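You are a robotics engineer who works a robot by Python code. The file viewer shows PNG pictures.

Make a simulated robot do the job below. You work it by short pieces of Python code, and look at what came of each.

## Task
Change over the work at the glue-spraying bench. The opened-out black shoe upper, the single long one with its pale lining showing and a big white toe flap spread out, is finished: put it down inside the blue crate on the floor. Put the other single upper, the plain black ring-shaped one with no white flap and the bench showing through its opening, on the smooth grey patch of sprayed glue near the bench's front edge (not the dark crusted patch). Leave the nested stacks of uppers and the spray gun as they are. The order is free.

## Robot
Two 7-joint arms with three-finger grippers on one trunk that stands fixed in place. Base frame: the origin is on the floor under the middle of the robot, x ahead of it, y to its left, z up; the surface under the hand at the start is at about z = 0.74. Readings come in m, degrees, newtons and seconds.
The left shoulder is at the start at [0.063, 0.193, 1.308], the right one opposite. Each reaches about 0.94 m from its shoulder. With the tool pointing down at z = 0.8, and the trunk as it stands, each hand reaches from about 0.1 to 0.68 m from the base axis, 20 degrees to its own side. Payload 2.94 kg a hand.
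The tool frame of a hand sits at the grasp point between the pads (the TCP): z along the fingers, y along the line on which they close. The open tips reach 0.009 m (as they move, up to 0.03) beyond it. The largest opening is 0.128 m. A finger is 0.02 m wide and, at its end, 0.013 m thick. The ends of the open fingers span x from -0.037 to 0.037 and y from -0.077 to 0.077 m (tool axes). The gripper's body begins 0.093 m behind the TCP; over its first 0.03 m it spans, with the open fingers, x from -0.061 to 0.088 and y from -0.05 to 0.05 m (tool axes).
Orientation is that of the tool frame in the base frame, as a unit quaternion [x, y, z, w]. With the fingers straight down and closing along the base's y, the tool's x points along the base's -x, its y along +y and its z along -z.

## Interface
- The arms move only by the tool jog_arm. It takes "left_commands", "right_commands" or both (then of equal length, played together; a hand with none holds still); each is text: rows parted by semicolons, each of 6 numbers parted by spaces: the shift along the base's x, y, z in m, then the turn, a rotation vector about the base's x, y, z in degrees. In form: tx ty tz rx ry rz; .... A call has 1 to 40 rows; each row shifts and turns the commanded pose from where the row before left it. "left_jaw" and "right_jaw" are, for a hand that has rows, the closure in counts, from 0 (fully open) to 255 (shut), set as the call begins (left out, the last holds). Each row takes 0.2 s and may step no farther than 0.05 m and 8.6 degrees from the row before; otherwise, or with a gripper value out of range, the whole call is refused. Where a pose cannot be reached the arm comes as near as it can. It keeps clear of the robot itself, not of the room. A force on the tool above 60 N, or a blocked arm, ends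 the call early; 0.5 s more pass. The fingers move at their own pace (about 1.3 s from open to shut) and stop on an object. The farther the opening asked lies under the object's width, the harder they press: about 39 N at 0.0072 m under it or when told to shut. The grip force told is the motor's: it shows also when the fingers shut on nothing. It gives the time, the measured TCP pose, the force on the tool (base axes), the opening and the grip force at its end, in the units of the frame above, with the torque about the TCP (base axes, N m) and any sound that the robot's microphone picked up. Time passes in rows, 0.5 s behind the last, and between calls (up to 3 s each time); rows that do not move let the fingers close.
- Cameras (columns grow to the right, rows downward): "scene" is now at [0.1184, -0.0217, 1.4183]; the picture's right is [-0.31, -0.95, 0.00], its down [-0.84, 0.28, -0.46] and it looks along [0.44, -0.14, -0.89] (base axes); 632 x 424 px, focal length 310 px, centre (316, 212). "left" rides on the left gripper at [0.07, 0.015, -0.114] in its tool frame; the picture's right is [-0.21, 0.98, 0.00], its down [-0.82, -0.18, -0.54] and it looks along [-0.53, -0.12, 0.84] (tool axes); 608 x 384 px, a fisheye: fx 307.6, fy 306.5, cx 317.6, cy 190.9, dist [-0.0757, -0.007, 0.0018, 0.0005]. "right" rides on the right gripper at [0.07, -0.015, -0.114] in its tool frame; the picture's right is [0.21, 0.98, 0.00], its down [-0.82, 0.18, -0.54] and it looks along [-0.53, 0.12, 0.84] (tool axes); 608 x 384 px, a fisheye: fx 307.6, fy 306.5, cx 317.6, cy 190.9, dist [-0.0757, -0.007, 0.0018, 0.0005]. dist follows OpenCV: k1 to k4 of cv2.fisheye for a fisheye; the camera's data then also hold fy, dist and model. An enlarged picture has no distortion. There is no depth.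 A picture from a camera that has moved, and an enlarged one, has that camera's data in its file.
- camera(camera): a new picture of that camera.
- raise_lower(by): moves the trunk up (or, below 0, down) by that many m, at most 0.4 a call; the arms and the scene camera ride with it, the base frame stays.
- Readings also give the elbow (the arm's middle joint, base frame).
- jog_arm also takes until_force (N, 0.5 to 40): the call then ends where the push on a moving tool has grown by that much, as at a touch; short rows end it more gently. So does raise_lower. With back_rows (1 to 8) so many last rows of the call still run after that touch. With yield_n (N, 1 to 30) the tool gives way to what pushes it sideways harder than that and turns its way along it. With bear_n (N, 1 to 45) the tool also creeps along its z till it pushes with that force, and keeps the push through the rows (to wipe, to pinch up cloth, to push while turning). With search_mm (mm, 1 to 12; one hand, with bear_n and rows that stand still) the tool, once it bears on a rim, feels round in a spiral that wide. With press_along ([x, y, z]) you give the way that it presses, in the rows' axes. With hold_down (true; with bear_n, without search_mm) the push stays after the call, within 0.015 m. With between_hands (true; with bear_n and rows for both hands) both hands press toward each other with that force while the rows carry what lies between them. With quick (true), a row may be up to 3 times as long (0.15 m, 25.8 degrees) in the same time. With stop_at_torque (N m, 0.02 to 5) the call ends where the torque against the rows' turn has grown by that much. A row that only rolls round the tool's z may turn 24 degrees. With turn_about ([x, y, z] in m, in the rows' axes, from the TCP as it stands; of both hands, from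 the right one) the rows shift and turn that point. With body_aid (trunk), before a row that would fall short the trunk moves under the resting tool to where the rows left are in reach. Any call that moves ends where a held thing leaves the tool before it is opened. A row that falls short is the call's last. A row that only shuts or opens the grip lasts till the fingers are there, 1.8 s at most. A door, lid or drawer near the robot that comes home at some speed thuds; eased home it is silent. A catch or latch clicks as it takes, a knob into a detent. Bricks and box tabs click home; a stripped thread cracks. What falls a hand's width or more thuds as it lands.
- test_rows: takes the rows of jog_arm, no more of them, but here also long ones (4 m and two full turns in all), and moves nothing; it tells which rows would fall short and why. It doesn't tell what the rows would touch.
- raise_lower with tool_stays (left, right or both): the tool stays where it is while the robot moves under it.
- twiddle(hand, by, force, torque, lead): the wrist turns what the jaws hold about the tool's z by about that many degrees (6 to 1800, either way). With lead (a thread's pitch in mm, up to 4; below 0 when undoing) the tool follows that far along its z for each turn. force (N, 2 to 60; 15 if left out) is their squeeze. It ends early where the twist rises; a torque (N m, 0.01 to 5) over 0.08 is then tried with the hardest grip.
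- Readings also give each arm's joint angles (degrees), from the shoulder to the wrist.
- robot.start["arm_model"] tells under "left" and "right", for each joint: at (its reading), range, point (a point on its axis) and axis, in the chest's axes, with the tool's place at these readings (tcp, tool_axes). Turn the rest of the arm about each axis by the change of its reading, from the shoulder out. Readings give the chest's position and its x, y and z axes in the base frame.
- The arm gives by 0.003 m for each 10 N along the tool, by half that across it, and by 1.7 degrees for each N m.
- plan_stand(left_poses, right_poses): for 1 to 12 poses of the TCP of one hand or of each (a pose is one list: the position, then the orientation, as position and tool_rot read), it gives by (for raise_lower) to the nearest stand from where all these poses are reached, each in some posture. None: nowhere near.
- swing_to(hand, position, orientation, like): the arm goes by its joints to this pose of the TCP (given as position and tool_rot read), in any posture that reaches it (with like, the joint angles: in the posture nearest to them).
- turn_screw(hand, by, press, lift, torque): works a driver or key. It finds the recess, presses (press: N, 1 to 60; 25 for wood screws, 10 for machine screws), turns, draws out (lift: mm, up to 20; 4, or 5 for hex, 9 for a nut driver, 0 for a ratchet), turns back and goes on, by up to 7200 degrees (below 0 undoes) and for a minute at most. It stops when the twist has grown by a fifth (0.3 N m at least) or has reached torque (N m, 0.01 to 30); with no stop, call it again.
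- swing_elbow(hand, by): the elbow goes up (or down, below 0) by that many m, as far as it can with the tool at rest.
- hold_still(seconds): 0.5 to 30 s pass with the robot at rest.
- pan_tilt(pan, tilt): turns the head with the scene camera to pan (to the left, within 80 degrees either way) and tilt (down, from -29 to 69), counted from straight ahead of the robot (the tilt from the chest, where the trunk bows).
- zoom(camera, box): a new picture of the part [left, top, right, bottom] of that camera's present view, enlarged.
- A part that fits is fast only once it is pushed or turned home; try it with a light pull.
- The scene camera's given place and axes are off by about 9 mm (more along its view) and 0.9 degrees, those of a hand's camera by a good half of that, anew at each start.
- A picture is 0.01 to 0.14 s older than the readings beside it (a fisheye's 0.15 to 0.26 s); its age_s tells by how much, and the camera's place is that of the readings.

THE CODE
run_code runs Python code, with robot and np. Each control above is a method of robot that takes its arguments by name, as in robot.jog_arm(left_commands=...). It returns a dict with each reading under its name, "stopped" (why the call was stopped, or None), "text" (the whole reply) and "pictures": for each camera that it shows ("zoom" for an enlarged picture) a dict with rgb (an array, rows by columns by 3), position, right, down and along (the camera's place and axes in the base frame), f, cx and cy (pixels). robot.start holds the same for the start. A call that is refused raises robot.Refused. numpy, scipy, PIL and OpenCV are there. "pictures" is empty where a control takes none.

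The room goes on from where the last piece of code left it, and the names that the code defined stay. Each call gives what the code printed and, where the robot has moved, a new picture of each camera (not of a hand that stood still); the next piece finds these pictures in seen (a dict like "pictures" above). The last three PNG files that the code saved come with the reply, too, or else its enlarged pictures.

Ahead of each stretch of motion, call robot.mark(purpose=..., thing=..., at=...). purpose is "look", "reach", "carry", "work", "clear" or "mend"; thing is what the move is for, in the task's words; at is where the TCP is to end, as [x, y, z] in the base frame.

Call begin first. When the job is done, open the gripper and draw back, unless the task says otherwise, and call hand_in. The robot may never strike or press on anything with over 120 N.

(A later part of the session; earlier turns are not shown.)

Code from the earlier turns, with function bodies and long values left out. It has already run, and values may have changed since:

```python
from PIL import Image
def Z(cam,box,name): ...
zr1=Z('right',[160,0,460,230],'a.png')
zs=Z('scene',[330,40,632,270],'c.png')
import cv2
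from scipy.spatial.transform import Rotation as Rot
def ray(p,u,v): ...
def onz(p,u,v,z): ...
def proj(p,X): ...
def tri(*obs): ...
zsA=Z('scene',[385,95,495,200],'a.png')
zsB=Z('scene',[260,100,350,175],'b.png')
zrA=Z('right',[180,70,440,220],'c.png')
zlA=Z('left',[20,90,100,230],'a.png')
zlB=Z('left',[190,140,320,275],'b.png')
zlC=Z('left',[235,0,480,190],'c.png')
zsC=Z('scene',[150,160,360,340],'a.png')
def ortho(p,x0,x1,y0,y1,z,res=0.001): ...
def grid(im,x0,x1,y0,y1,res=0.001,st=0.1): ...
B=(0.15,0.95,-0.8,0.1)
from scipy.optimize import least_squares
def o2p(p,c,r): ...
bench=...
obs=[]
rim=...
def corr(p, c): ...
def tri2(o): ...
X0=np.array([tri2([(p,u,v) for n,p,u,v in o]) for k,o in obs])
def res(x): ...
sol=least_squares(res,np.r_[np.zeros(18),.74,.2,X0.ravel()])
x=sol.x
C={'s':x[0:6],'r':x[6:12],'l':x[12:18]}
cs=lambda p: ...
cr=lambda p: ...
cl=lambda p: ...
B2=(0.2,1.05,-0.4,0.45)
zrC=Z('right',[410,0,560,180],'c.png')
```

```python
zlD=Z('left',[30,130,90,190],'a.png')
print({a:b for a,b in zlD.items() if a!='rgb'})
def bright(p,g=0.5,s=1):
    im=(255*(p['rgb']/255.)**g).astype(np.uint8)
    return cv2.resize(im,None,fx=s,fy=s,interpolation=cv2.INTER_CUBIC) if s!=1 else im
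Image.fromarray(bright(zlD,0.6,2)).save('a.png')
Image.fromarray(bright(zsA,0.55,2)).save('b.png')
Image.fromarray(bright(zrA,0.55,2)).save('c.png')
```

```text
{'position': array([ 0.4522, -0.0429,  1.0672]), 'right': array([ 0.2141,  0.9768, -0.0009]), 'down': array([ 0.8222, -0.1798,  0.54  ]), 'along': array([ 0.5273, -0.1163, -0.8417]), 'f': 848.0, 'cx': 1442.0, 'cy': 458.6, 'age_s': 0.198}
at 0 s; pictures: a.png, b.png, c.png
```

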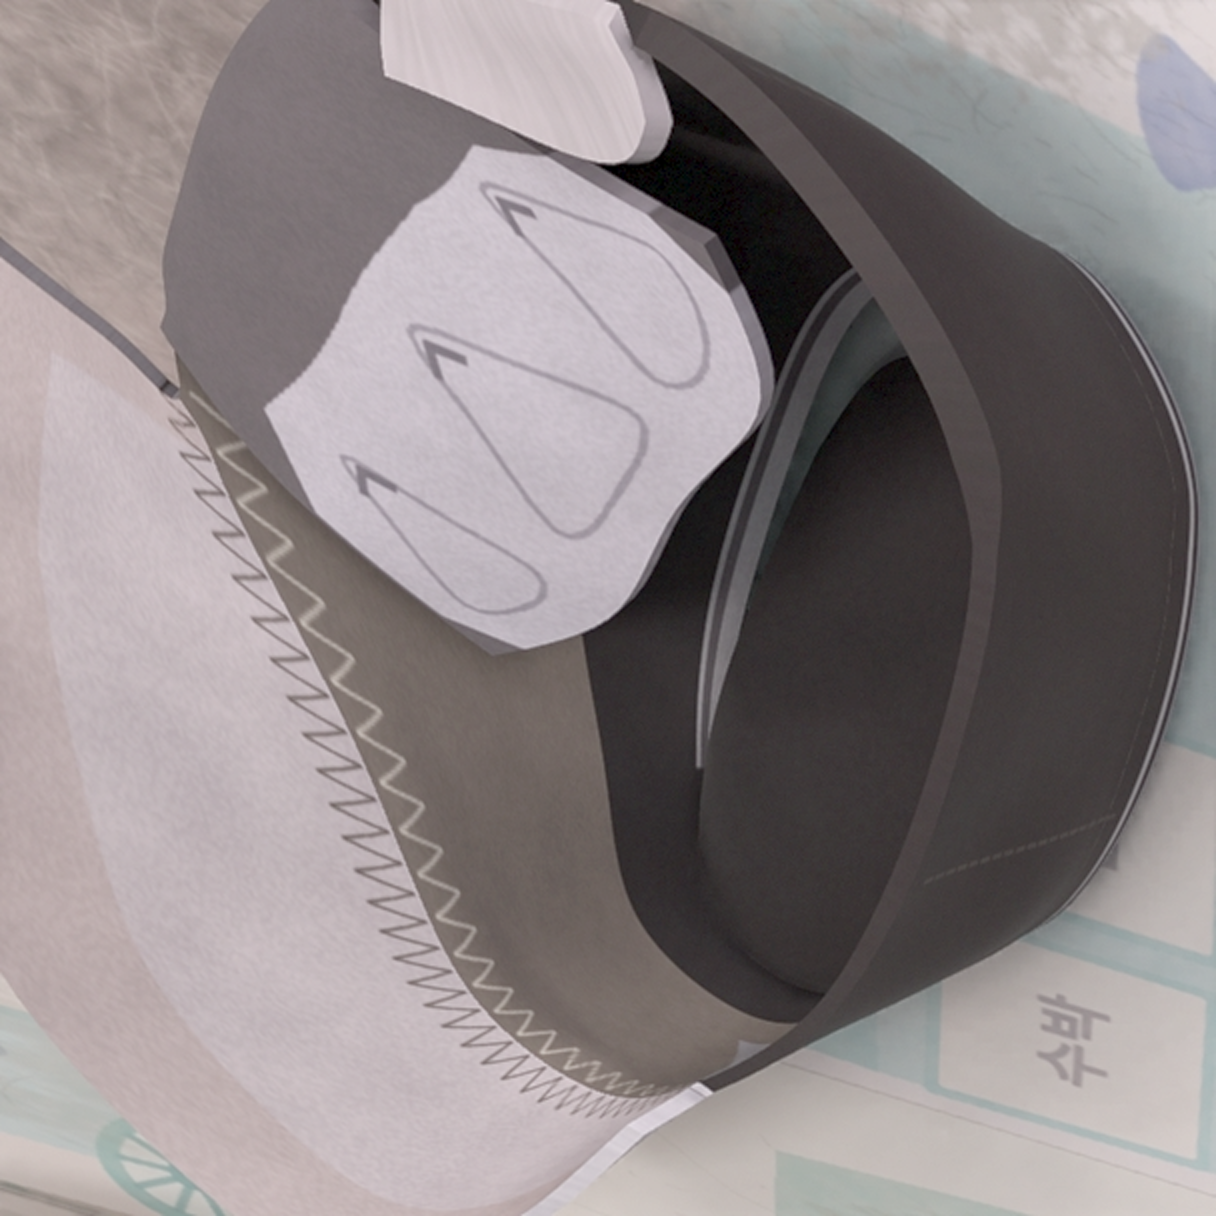

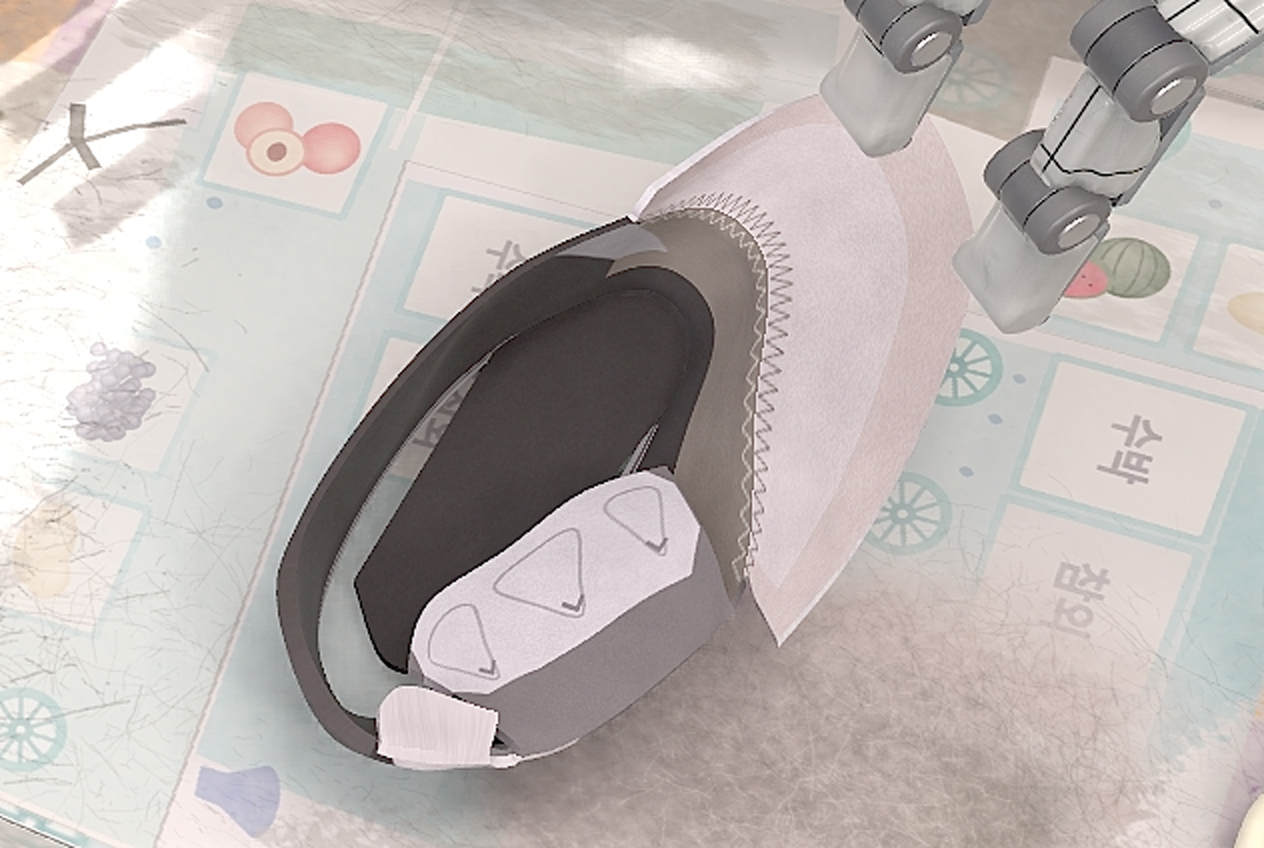

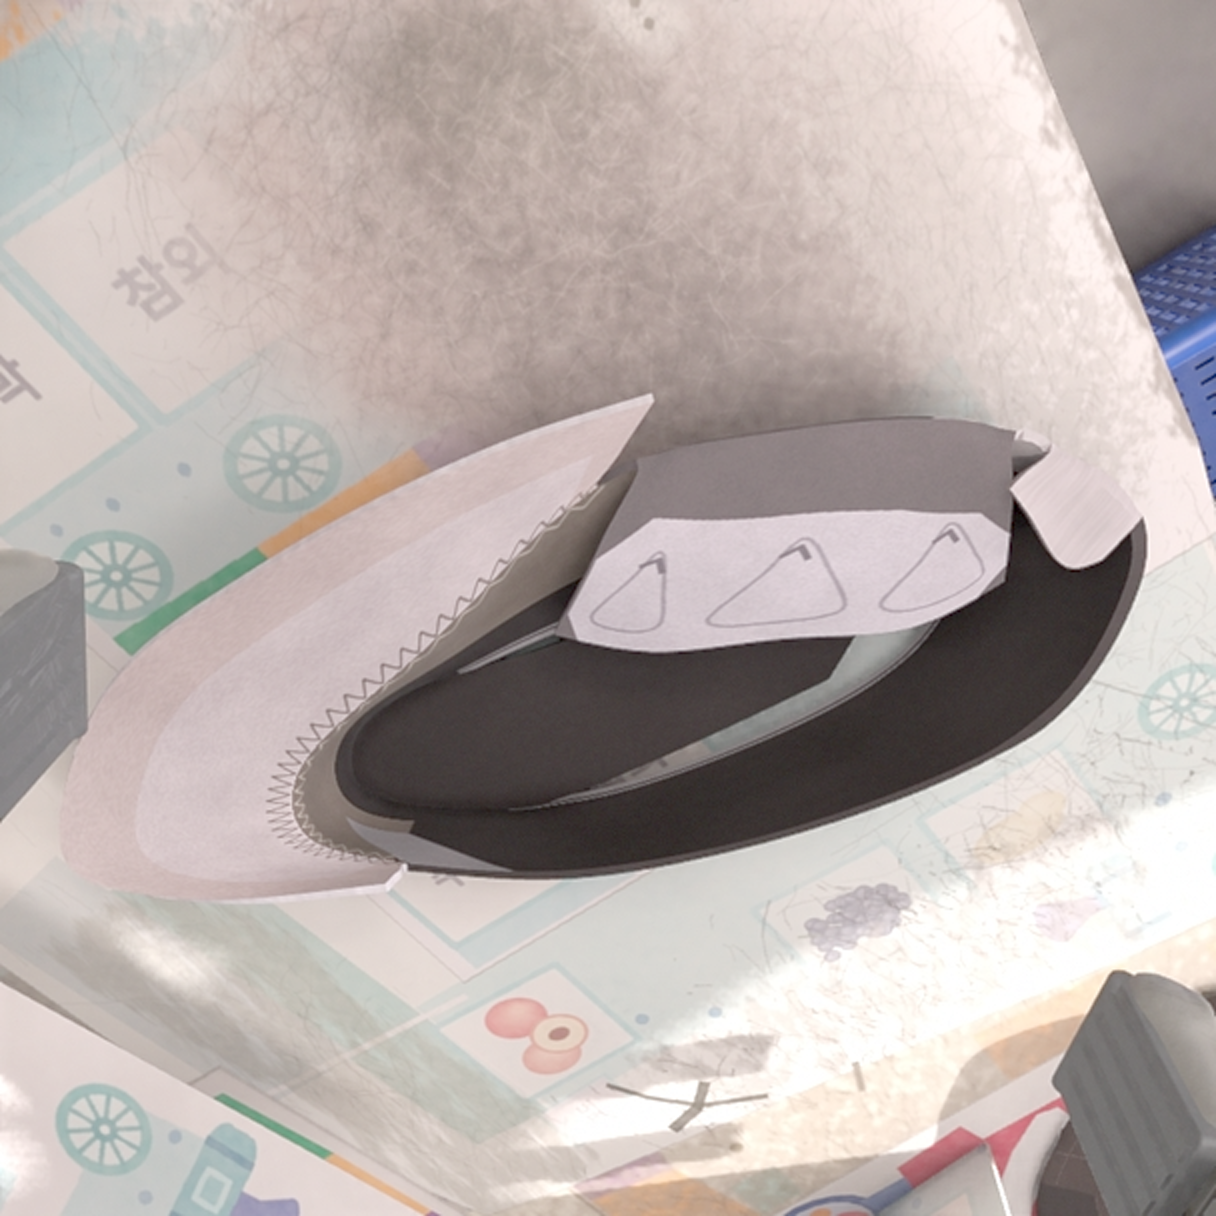

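```python
B3=(0.35,0.65,-0.72,-0.30)
def ob(p,B,z,res=0.0006,g=0.6,st=0.05):
    im=ortho(p,*B,z,res);im=(255*(im/255.)**g).astype(np.uint8)
    return grid(im,*B,res,st)
rows=[]
for z in (0.79,0.742):
    rows.append(np.hstack([ob(cs(zsA),B3,z),ob(cr(zrA),B3,z),ob(cl(zlA),B3,z)]))
Image.fromarray(rows[0]).save('a.png');Image.fromarray(rows[1]).save('b.png')
```

```text
at 0 s; pictures: none, as the robot has not moved
```

View /workdir/runs/start0/a.png

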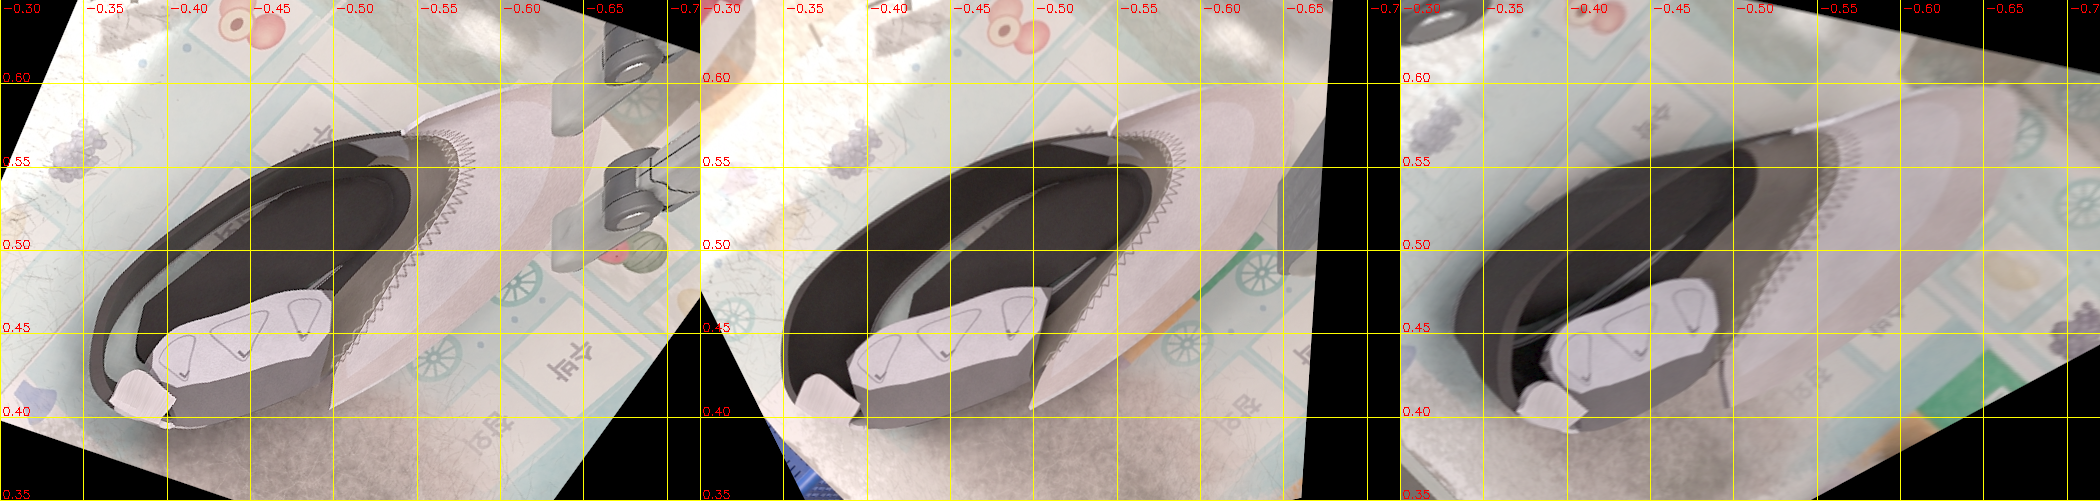

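View /workdir/runs/start0/b.png

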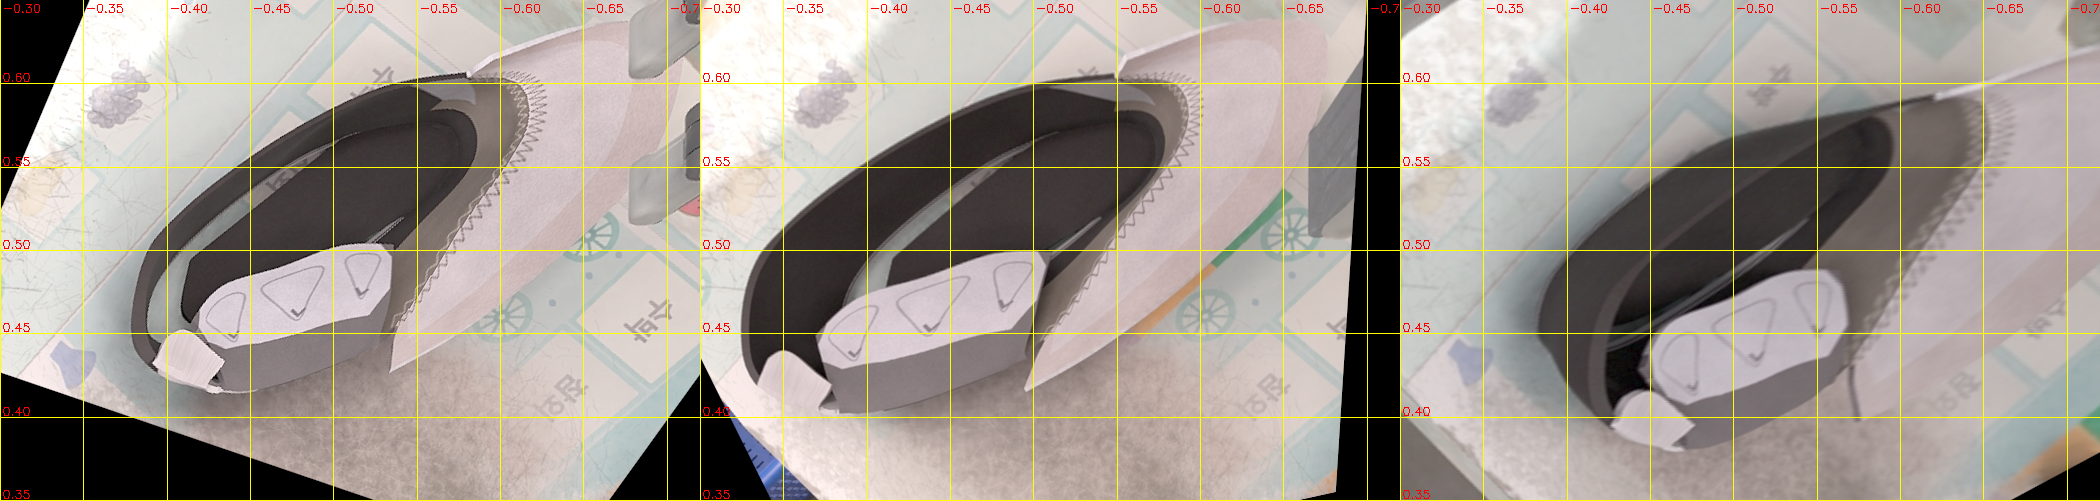

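```python
O=np.array([0.33,-0.005,0]);U=np.array([1,1,0])/2**.5;V=np.array([1,-1,0])/2**.5
def orthoC(p,z,u0=-0.08,u1=0.55,v0=-0.08,v1=0.42,res=0.001,g=0.7,O=O,U=U,V=V):
    us=np.arange(u1,u0,-res);vs=np.arange(v1,v0,-res)
    VV,UU=np.meshgrid(vs,us,indexing='ij')
    P=O+UU.reshape(-1,1)*U+VV.reshape(-1,1)*V+[0,0,z]
    uv=proj(p,P).reshape(UU.shape+(2,)).astype(np.float32)
    im=cv2.remap(np.ascontiguousarray(p['rgb']),uv[...,0],uv[...,1],cv2.INTER_LINEAR)
    im=(255*(im/255.)**g).astype(np.uint8)
    for v in np.arange(0,v1,0.1):
        r=int(round((v1-v)/res));cv2.line(im,(0,r),(im.shape[1],r),(255,255,0),1);cv2.putText(im,'v%.1f'%v,(2,r-2),0,0.4,(255,0,0),1)
    for u in np.arange(0,u1,0.1):
        c=int(round((u1-u)/res));cv2.line(im,(c,0),(c,im.shape[0]),(255,255,0),1);cv2.putText(im,'u%.1f'%u,(c+2,12),0,0.4,(255,0,0),1)
    cv2.putText(im,'z=%.2f'%z,(5,im.shape[0]-8),0,0.6,(255,255,255),2)
    return im
im=np.vstack([np.hstack([orthoC(p,z) for z in (0.01,0.12,0.27)]) for p in (cs(zsC),cl(zlC),cr(zrC))])
Image.fromarray(im).save('d.png')
```

```text
at 0 s; pictures: d.png
```

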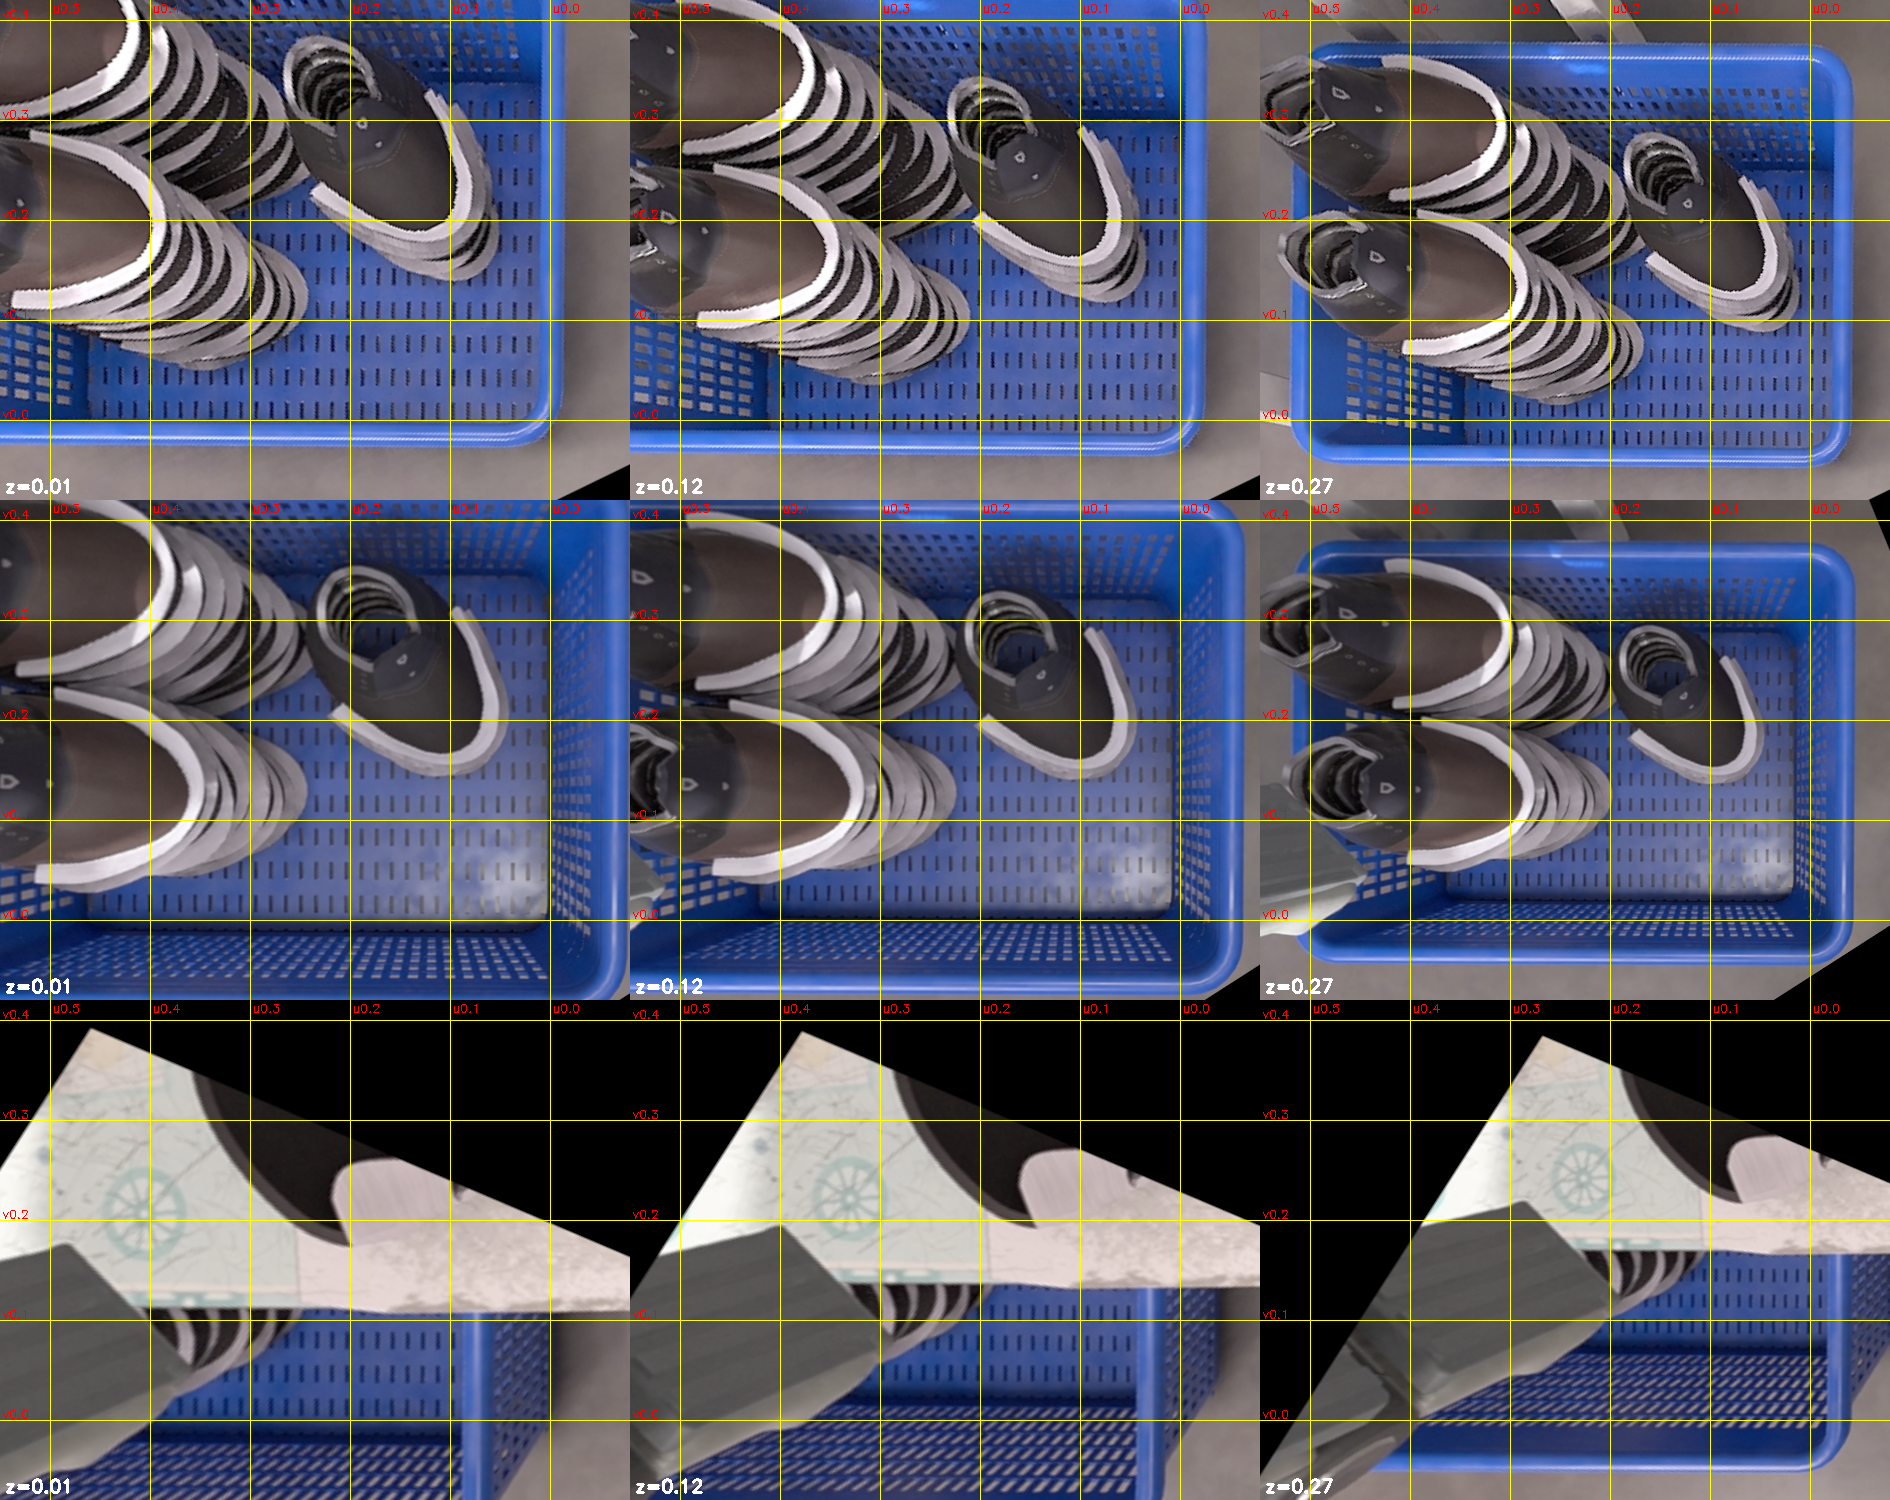

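View /workdir/runs/start0/d.png

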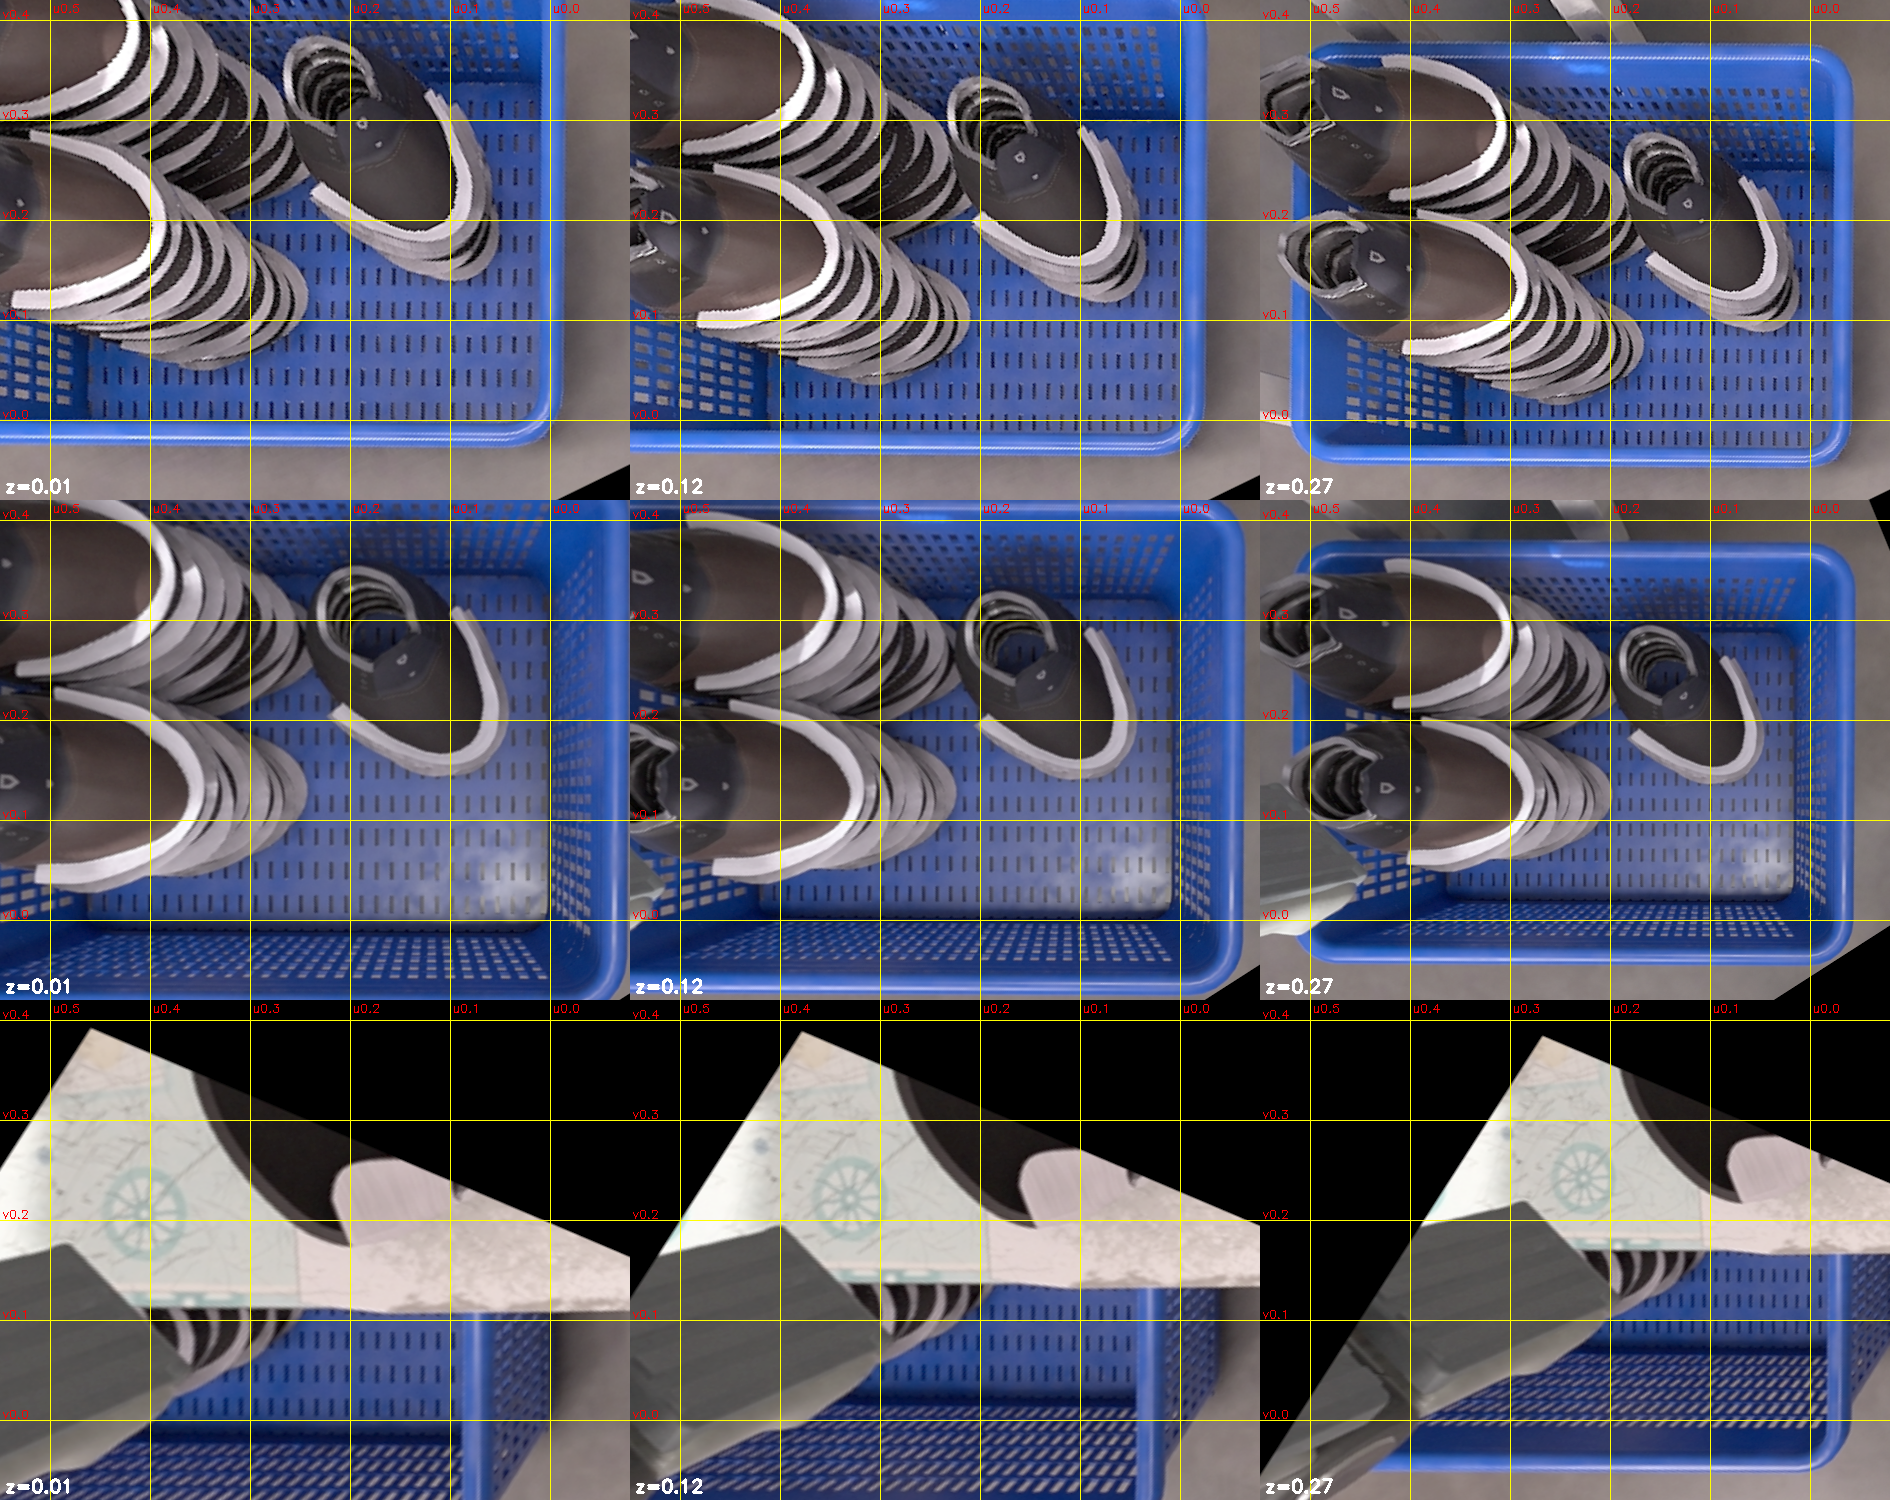

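```python
def dens(P,st=0.008,closed=False):
    P=np.array(P,float)
    if closed:P=np.vstack([P,P[:1]])
    out=[]
    for a,b in zip(P[:-1],P[1:]):
        n=max(1,int(np.linalg.norm(b-a)/st));out+=[a+(b-a)*i/n for i in range(n)]
    return np.array(out+[P[-1]])
top=[(0.41,-0.368,.798),(0.44,-0.355,.797),(0.47,-0.363,.795),(0.50,-0.392,.793),(0.525,-0.425,.792),(0.545,-0.457,.79),(0.565,-0.50,.788),(0.573,-0.545,.786),(0.587,-0.575,.79),(0.597,-0.62,.795),(0.588,-0.647,.797),(0.56,-0.657,.797),(0.51,-0.628,.795),(0.46,-0.58,.792),(0.425,-0.535,.79),(0.405,-0.498,.789),(0.42,-0.49,.788),(0.403,-0.45,.79),(0.393,-0.405,.795)]
bot=[(0.425,-0.40,.74),(0.44,-0.388,.74),(0.47,-0.383,.74),(0.50,-0.393,.74),(0.535,-0.43,.74),(0.56,-0.475,.74),(0.575,-0.52,.74),(0.572,-0.56,.74),(0.53,-0.555,.74),(0.485,-0.515,.74),(0.435,-0.445,.74)]
UP=np.vstack([dens(top,closed=True),dens(bot,closed=True)]+[dens([b,min(top[:8]+top[-3:],key=lambda t:np.linalg.norm(np.subtract(t,b)))]) for b in bot[:7]+bot[-1:]])
COM=np.array([0.495,-0.495,0.772])
def toC(P): P=np.atleast_2d(P)-O; return np.stack([P@U,P@V,P[:,2]],1)
def frC(u,v,z): return O+u*U+v*V+[0,0,z]
def sdpoly(Q,poly):
    poly=np.array(poly);a=poly;b=np.roll(poly,-1,0);e=b-a
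    w=Q[:,None,:]-a[None];t=np.clip((w*e).sum(2)/(e*e).sum(1),0,1)
    d=np.linalg.norm(w-t[...,None]*e,axis=2).min(1)
    c=e[None,:,0]*w[...,1]-e[None,:,1]*w[...,0]
    ins=(c>0).all(1)|(c<0).all(1)
    return np.where(ins,-d,d)
st2=[(0.243,0.125),(0.248,0.103),(0.262,0.086),(0.30,0.064),(0.345,0.052),(0.40,0.052),(0.50,0.1),(0.5,0.16),(0.40,0.205),(0.30,0.19),(0.255,0.158)]
st1=[(0.09,0.14),(0.06,0.155),(0.048,0.19),(0.075,0.29),(0.16,0.34),(0.22,0.30),(0.205,0.19),(0.15,0.153)]
st3=[(0.24,0.26),(0.27,0.22),(0.35,0.2),(0.5,0.22),(0.5,0.35),(0.28,0.34)]
def clear(P,parts=False):
    c=toC(P);u,v,z=c.T;s=np.clip(z/0.27,0,1)
    above=z-0.275
    wn=np.maximum(v-(-0.012-0.016*s),above);we=np.maximum(u-(0.003-0.028*s),above)
    fl=z-0.01
    d2=np.maximum(sdpoly(c[:,:2]-np.outer(s,[0.03,0.005]),st2),z-np.interp(u,[0.28,0.38,0.43],[0.29,0.33,0.41]))
    d1=np.maximum(sdpoly(c[:,:2],st1),z-np.interp(v,[0.14,0.2,0.235],[0.13,0.17,0.25]))
    d3=np.maximum(sdpoly(c[:,:2],st3),z-np.interp(u,[0.28,0.38,0.43],[0.29,0.33,0.41]))
    D=np.stack([wn,we,fl,d2,d1,d3],1)
    return D.min(0) if parts else D.min(1)
from scipy.optimize import minimize
h0=np.arctan2(-0.873,0.488)
Rl=Rot.from_euler('z',-h0) # to the upper's own axes: x heel->toe
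UL=Rl.apply(UP-COM)
def pose(x): return Rot.from_euler('ZYX',x[3:]*10).apply(UL)+frC(*x[:3])
rng=np.random.default_rng(0);out=[]
for hd in (50,-135,0,180,20,-160):
  for k in range(8):
    x0=np.r_[0.13,0.06,0.12,np.radians([hd+rng.normal()*8,rng.normal()*25,rng.normal()*30])/10]
    s=minimize(lambda x:x[2],x0,constraints=dict(type='ineq',fun=lambda x:clear(pose(x))),method='SLSQP',options=dict(maxiter=80))
    if clear(pose(s.x)).min()>-0.002: out.append((s.x[2],hd,s.x))
for z,hd,x in sorted(out,key=lambda t:t[0]): print(hd,x[:3],np.degrees(x[3:]*10).round(0),clear(pose(x),True).round(3))
```

```text
50 [0.1473 0.0583 0.042 ] [59. -0. -0.] [ 0.     0.002 -0.     0.002  0.002  0.117]
50 [0.1458 0.0583 0.042 ] [59.  0. -0.] [ 0.     0.    -0.     0.003  0.002  0.118]
50 [0.1463 0.058  0.042 ] [59. -0. -0.] [0.    0.001 0.    0.002 0.002 0.117]
20 [0.1449 0.0597 0.042 ] [61. -0. -0.] [0.    0.    0.    0.006 0.    0.118]
50 [0.151  0.0598 0.042 ] [61.  0. -0.] [0.    0.006 0.    0.002 0.001 0.116]
50 [0.1463 0.0566 0.042 ] [57.  0. -0.] [0.    0.    0.    0.    0.004 0.117]
50 [0.1549 0.0597 0.042 ] [61.  0. -0.] [0.    0.01  0.    0.    0.001 0.114]
50 [0.1476 0.0584 0.042 ] [59. -0. -0.] [0.    0.002 0.    0.002 0.002 0.117]
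180 [0.1509 0.0656 0.0437] [238. 181. -12.] [0.    0.    0.    0.    0.    0.124]
0 [0.1509 0.0656 0.0437] [-122.  181.  -12.] [0.    0.    0.    0.    0.    0.124]
20 [0.4669 0.7985 0.0473] [ -44. -184. -141.] [0.635 0.398 0.    0.418 0.407 0.27 ]
-135 [0.1624 0.0664 0.0561] [-115.    0.  -13.] [-0.    -0.    -0.    -0.    -0.     0.118]
-135 [0.1624 0.0664 0.0561] [-115.    0.  -13.] [0.    0.    0.    0.    0.    0.118]
-135 [0.1624 0.0664 0.0561] [-115.    0.  -13.] [0.    0.    0.    0.    0.    0.118]
-160 [0.1757 0.0606 0.0622] [-122.    2.  153.] [0.    0.    0.    0.    0.015 0.114]
0 [0.1544 0.0838 0.0652] [10.  0. 55.] [0.    0.018 0.    0.    0.    0.007]
0 [0.1461 0.0813 0.0658] [  12.  360. -305.] [ 0.     0.007  0.    -0.     0.     0.015]
20 [0.1356 0.0778 0.0661] [13.  8. 56.] [ 0.     0.     0.    -0.    -0.     0.025]
-135 [0.1755 0.0541 0.0669] [-123.    8.   57.] [0.    0.    0.    0.    0.021 0.121]
-135 [0.1755 0.0541 0.0669] [-123.    8.   57.] [0.    0.    0.    0.    0.021 0.121]
180 [0.1741 0.0606 0.0677] [240.  15.  52.] [0.    0.    0.    0.    0.011 0.115]
-135 [0.1599 0.0676 0.0722] [-117.  -16.   52.] [0.    0.    0.    0.    0.    0.114]
20 [0.1421 0.0785 0.0725] [ 16. -16.  52.] [0.    0.    0.    0.    0.    0.029]
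-160 [0.1586 0.1    0.073 ] [-183.    5.  -97.] [0.001 0.024 0.    0.    0.    0.017]
-160 [0.1522 0.0958 0.073 ] [-181.    5.  -97.] [0.001 0.014 0.    0.002 0.002 0.024]
50 [0.1548 0.0654 0.073 ] [ 56.   5. -97.] [0.021 0.006 0.    0.013 0.022 0.137]
180 [0.142  0.0503 0.073 ] [216. 175.  83.] [0.017 0.001 0.    0.006 0.057 0.127]
-135 [0.1512 0.0491 0.0761] [-141.  -19.   55.] [-0.    -0.    -0.    -0.     0.037  0.111]
-135 [0.1635 0.0727 0.0779] [-118.   28.   21.] [0.    0.    0.    0.    0.    0.101]
20 [0.1111 0.0945 0.0814] [ 10.   0. -50.] [0.    0.    0.    0.    0.    0.034]
20 [0.1081 0.0877 0.0825] [ 11.  13. -85.] [0.    0.    0.    0.    0.    0.054]
0 [0.1234 0.0943 0.0842] [ 11. -17. -24.] [0.    0.    0.    0.    0.    0.037]
180 [0.1234 0.0943 0.0842] [ 191. -163.  156.] [0.    0.    0.    0.    0.    0.037]
-160 [0.1503 0.0812 0.091 ] [-160.   35.   -2.] [-0.    -0.     0.    -0.    -0.     0.072]
180 [0.1189 0.066  0.0924] [194. -26. -13.] [ 0.    -0.     0.    -0.     0.     0.072]
180 [0.1496 0.0756 0.0937] [203.  31.  37.] [0.   0.   0.   0.   0.   0.08]
-160 [0.1496 0.0756 0.0937] [-157.   31.   37.] [ 0.    0.   -0.    0.    0.    0.08]
-160 [0.1595 0.0654 0.0941] [-144.   36.    7.] [ 0.     0.    -0.     0.     0.018  0.091]
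180 [0.1128 0.0712 0.0946] [203. -30.  55.] [0.    0.    0.    0.    0.    0.099]
-160 [0.1127 0.0706 0.0951] [-163.  -28.    3.] [-0.     0.    -0.    -0.    -0.     0.077]
20 [0.1417 0.0604 0.0969] [ 31. -29. -12.] [0.    0.    0.    0.    0.014 0.104]
180 [0.1227 0.0968 0.0973] [192. -13.  89.] [ 0.    -0.     0.     0.     0.     0.059]
20 [0.1373 0.0684 0.0981] [ 23. -31.   6.] [ 0.     0.     0.    -0.     0.     0.078]
0 [0.105  0.0647 0.1014] [21. 35. 33.] [0.    0.    0.    0.    0.    0.079]
0 [0.0111 0.1212 0.167 ] [-36.  55. 100.] [ 0.038 -0.     0.     0.21   0.     0.199]
0 [0.1802 0.1006 0.2869] [-53. 184.   2.] [-0.     0.12   0.24   0.029 -0.     0.047]
-160 [-3.1099 -2.3722  0.307 ] [1090. 6300. 4500.] [0.    0.    0.265 4.047 3.903 4.108]
0 [ 0.2167 -0.0863  0.307 ] [ 27. 360.  -0.] [0.    0.093 0.265 0.066 0.193 0.201]
at 0 s; pictures: none, as the robot has not moved
```

```python
# far wall of the finished upper: top edge by curve intersection
sA,rA,lD=cs(zsA),cr(zrA),cl(zlD)
s_top=dens(np.array([(375,740),(330,705),(297,640),(288,580),(318,490),(380,405),(445,330),(520,268),(580,238),(630,218)])/2,3)
r_top=dens(np.array([(1138,520),(1130,600),(1085,675),(1025,735),(900,790),(750,835),(620,868),(520,876),(410,869)])/2,3)
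l_top=np.array([(660,40),(760,120),(870,250),(940,360),(985,480),(975,650),(935,820),(880,930),(825,1010)])/2
l_bot=np.array([(1070,260),(1150,360),(1192,480),(1185,620),(1145,770),(1070,905)])/2
def cutcurve(p,uv,q,curve):
    zz=np.arange(0.73,0.83,0.0005);P=np.array([onz(p,*uv,z) for z in zz]);w=proj(q,P)
    d=np.linalg.norm(w[:,None]-curve[None],axis=2).min(1);i=d.argmin();return P[i]
for uv in l_top: print('top',cutcurve(lD,uv,rA,r_top),cutcurve(lD,uv,sA,s_top))
r_bot=dens(np.array([(938,620),(900,665),(830,710),(740,752),(640,785),(520,808)])/2,3)
for uv in l_bot: print('bot',onz(lD,*uv,0.741))
for uv in r_bot[::12]: print('bot in',onz(rA,*uv,0.741))
print('tongue',tri((sA,357/2,583/2),(rA,832/2,678/2)))
zh=Z('scene',[455,0,632,145],'a.png');zh2=Z('scene',[185,30,320,175],'b.png')
```

```text
top [ 0.41   -0.3596  0.797 ] [ 0.4096 -0.3625  0.7945]
top [ 0.4217 -0.3547  0.797 ] [ 0.4208 -0.364   0.789 ]
top [ 0.4403 -0.3541  0.797 ] [ 0.4401 -0.3588  0.793 ]
top [ 0.4564 -0.3572  0.797 ] [ 0.4565 -0.3595  0.795 ]
top [ 0.4742 -0.3652  0.7975] [ 0.4744 -0.3676  0.7955]
top [ 0.4994 -0.3917  0.797 ] [ 0.4992 -0.3904  0.798 ]
top [ 0.5273 -0.4305  0.794 ] [ 0.5269 -0.4284  0.7955]
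top [ 0.5457 -0.4612  0.794 ] [ 0.5455 -0.4604  0.7945]
top [ 0.5606 -0.4929  0.791 ] [ 0.5602 -0.4913  0.792 ]
bot [ 0.447  -0.3841  0.741 ]
bot [ 0.4657 -0.3832  0.741 ]
bot [ 0.4874 -0.3927  0.741 ]
bot [ 0.5126 -0.416   0.741 ]
bot [ 0.5408 -0.4505  0.741 ]
bot [ 0.5671 -0.4938  0.741 ]
bot in [ 0.4671 -0.385   0.741 ]
bot in [ 0.4905 -0.3964  0.741 ]
bot in [ 0.5101 -0.4139  0.741 ]
bot in [ 0.5274 -0.4338  0.741 ]
bot in [ 0.5426 -0.456   0.741 ]
bot in [ 0.5561 -0.4795  0.741 ]
bot in [ 0.5676 -0.5042  0.741 ]
tongue (array([ 0.4935, -0.4143,  0.743 ]), [0.0008, 0.0008])
at 0 s; pictures: a.png, b.png
```

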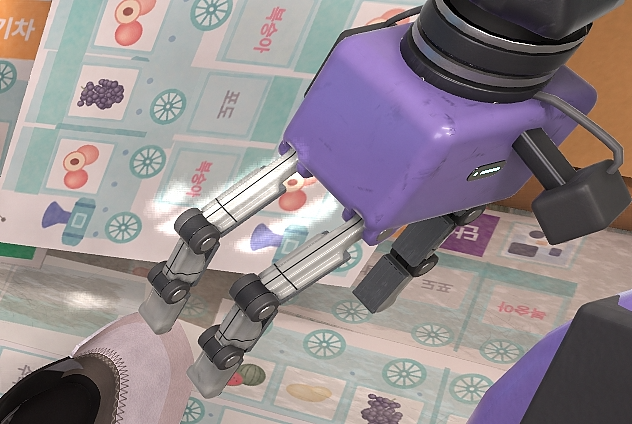

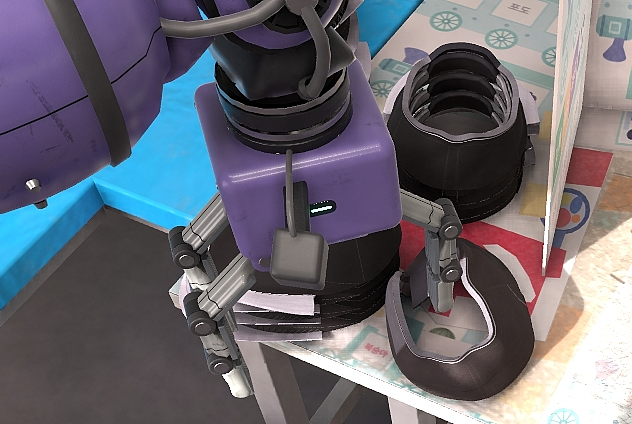

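```python
def box(x0,x1,y0,y1,z0,z1,n=4):
    g=np.array(np.meshgrid(np.linspace(x0,x1,n),np.linspace(y0,y1,n),np.linspace(z0,z1,n))).reshape(3,-1).T
    return g
def handpts(op=0.025,side=-1):
    h=op/2;P=[]
    for xs,sg in (((-0.037,0.037),1),((-0.01,0.01),-1)):
        for xx in xs: P.append(dens([(xx,sg*(h+0.013),0.03),(xx,sg*(h+0.02),0.0),(xx,sg*(h+0.025),-0.03),(xx,sg*0.045,-0.093)],0.012))
    P+=[box(-0.061,0.05,-0.05,0.05,-0.17,-0.093),box(0.05,0.098,side*0.015-0.02,side*0.015+0.02,-0.145,-0.10,3)]
    t=np.linspace(0,2*np.pi,10,endpoint=False)
    for z in (-0.19,-0.22,-0.25,-0.28): P.append(np.stack([0.05*np.cos(t),0.05*np.sin(t),np.full(10,z)],1))
    return np.vstack(P)
HP=handpts()
R0q=Rot.from_quat([0,1,0,0])
def yawR(d): return Rot.from_euler('z',d,degrees=True)*R0q
G1=np.array([0.5445,-0.459,0.787]);RG1=yawR(-61)
HL=Rl.apply(RG1.apply(HP)+G1-COM);GL=Rl.apply(G1-COM)
def poseh(x): return Rot.from_euler('ZYX',x[3:]*10).apply(HL)+frC(*x[:3])
def clear2(P):
    Q=P.copy();c=toC(P);u,v,z=c.T;s=np.clip(z/0.27,0,1);above=z-0.275
    wn=np.maximum(v-(-0.012-0.016*s),above);we=np.maximum(u-(0.003-0.028*s),above)
    d2=np.maximum(sdpoly(c[:,:2]-np.outer(s,[0.03,0.005]),st2),z-np.interp(u,[0.28,0.38,0.43],[0.29,0.33,0.41]))
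    d1=np.maximum(sdpoly(c[:,:2],st1),z-np.interp(v,[0.14,0.2,0.235],[0.13,0.17,0.25]))
    d3=np.maximum(sdpoly(c[:,:2],st3),z-np.interp(u,[0.28,0.38,0.43],[0.29,0.33,0.41]))
    return np.stack([wn,we,d2,d1,d3],1)
for m in (0.003,0.010):
  out=[]
  for hd in (55,15,-125,190):
    for k in range(6):
        x0=np.r_[0.13,0.06,0.14,np.radians([hd+rng.normal()*8,rng.normal()*20,rng.normal()*20])/10]
        con=lambda x:np.r_[clear2(pose(x)).min(1)-m,pose(x)[:,2]-0.01,clear2(poseh(x)).min(1)-0.012]
        s=minimize(lambda x:x[2],x0,constraints=dict(type='ineq',fun=con),method='SLSQP',options=dict(maxiter=60))
        if con(s.x).min()>-0.001 and s.x[2]<0.16: out.append((s.x[2],hd,s.x))
  print('margin',m)
  for z,hd,x in sorted(out,key=lambda t:t[0]):
    Rr=Rot.from_euler('ZYX',x[3:]*10)
    print(hd,x[:3].round(3),np.degrees(x[3:]*10).round(0),'tcp',toC(Rr.apply(GL)+frC(*x[:3]))[0].round(3),'low',pose(x)[:,2].min().round(3),'hi',pose(x)[:,2].max().round(3))
```

```text
margin 0.003
55 [104380.783   3924.515      0.042] [ 7.0564e+07 -7.6161e+07 -1.1087e+08] tcp [104380.844   3924.508      0.057] low 0.01 hi 0.068
-125 [1.514 0.173 0.073] [  825. -1075.   983.] tcp [1.501 0.18  0.012] low 0.01 hi 0.153
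-125 [0.156 0.071 0.132] [-122.  -13.   25.] tcp [0.182 0.114 0.168] low 0.072 hi 0.198
55 [0.124 0.083 0.15 ] [61. 11. 14.] tcp [0.107 0.03  0.18 ] low 0.107 hi 0.206
55 [0.124 0.083 0.15 ] [61. 11. 14.] tcp [0.107 0.03  0.18 ] low 0.107 hi 0.206
15 [0.132 0.096 0.152] [ 14. -11.  14.] tcp [0.15  0.042 0.179] low 0.097 hi 0.211
-125 [0.187 0.07  0.154] [-112.   47.   25.] tcp [0.184 0.125 0.186] low 0.037 hi 0.284
-125 [0.187 0.07  0.154] [-112.   47.   25.] tcp [0.184 0.125 0.186] low 0.037 hi 0.284
-125 [0.175 0.061 0.155] [-113.   35.   -3.] tcp [0.196 0.119 0.17 ] low 0.073 hi 0.265
15 [0.128 0.072 0.158] [15. 12. 54.] tcp [0.144 0.054 0.217] low 0.101 hi 0.232
margin 0.01
15 [2.267 6.944 0.035] [1331. -720. 3062.] tcp [2.248 6.887 0.019] low 0.01 hi 0.068
-125 [7.786 2.286 0.042] [ 3877. -1080. -1800.] tcp [7.838 2.318 0.057] low 0.01 hi 0.068
15 [5.786 1.72  0.042] [-1980.  3240.  -360.] tcp [5.748 1.768 0.057] low 0.01 hi 0.068
15 [6.08  0.302 0.047] [-1897. -1076. -2841.] tcp [6.107 0.329 0.098] low 0.01 hi 0.104
190 [0.909 0.038 0.073] [-315.  175.  443.] tcp [0.921 0.045 0.012] low 0.01 hi 0.153
55 [0.125 0.083 0.159] [65. 13. 17.] tcp [0.107 0.032 0.192] low 0.114 hi 0.222
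55 [0.125 0.083 0.159] [65. 13. 17.] tcp [0.107 0.032 0.192] low 0.114 hi 0.222
15 [0.125 0.083 0.159] [65. 13. 17.] tcp [0.107 0.032 0.192] low 0.114 hi 0.222
at 0 s; pictures: none, as the robot has not moved
```

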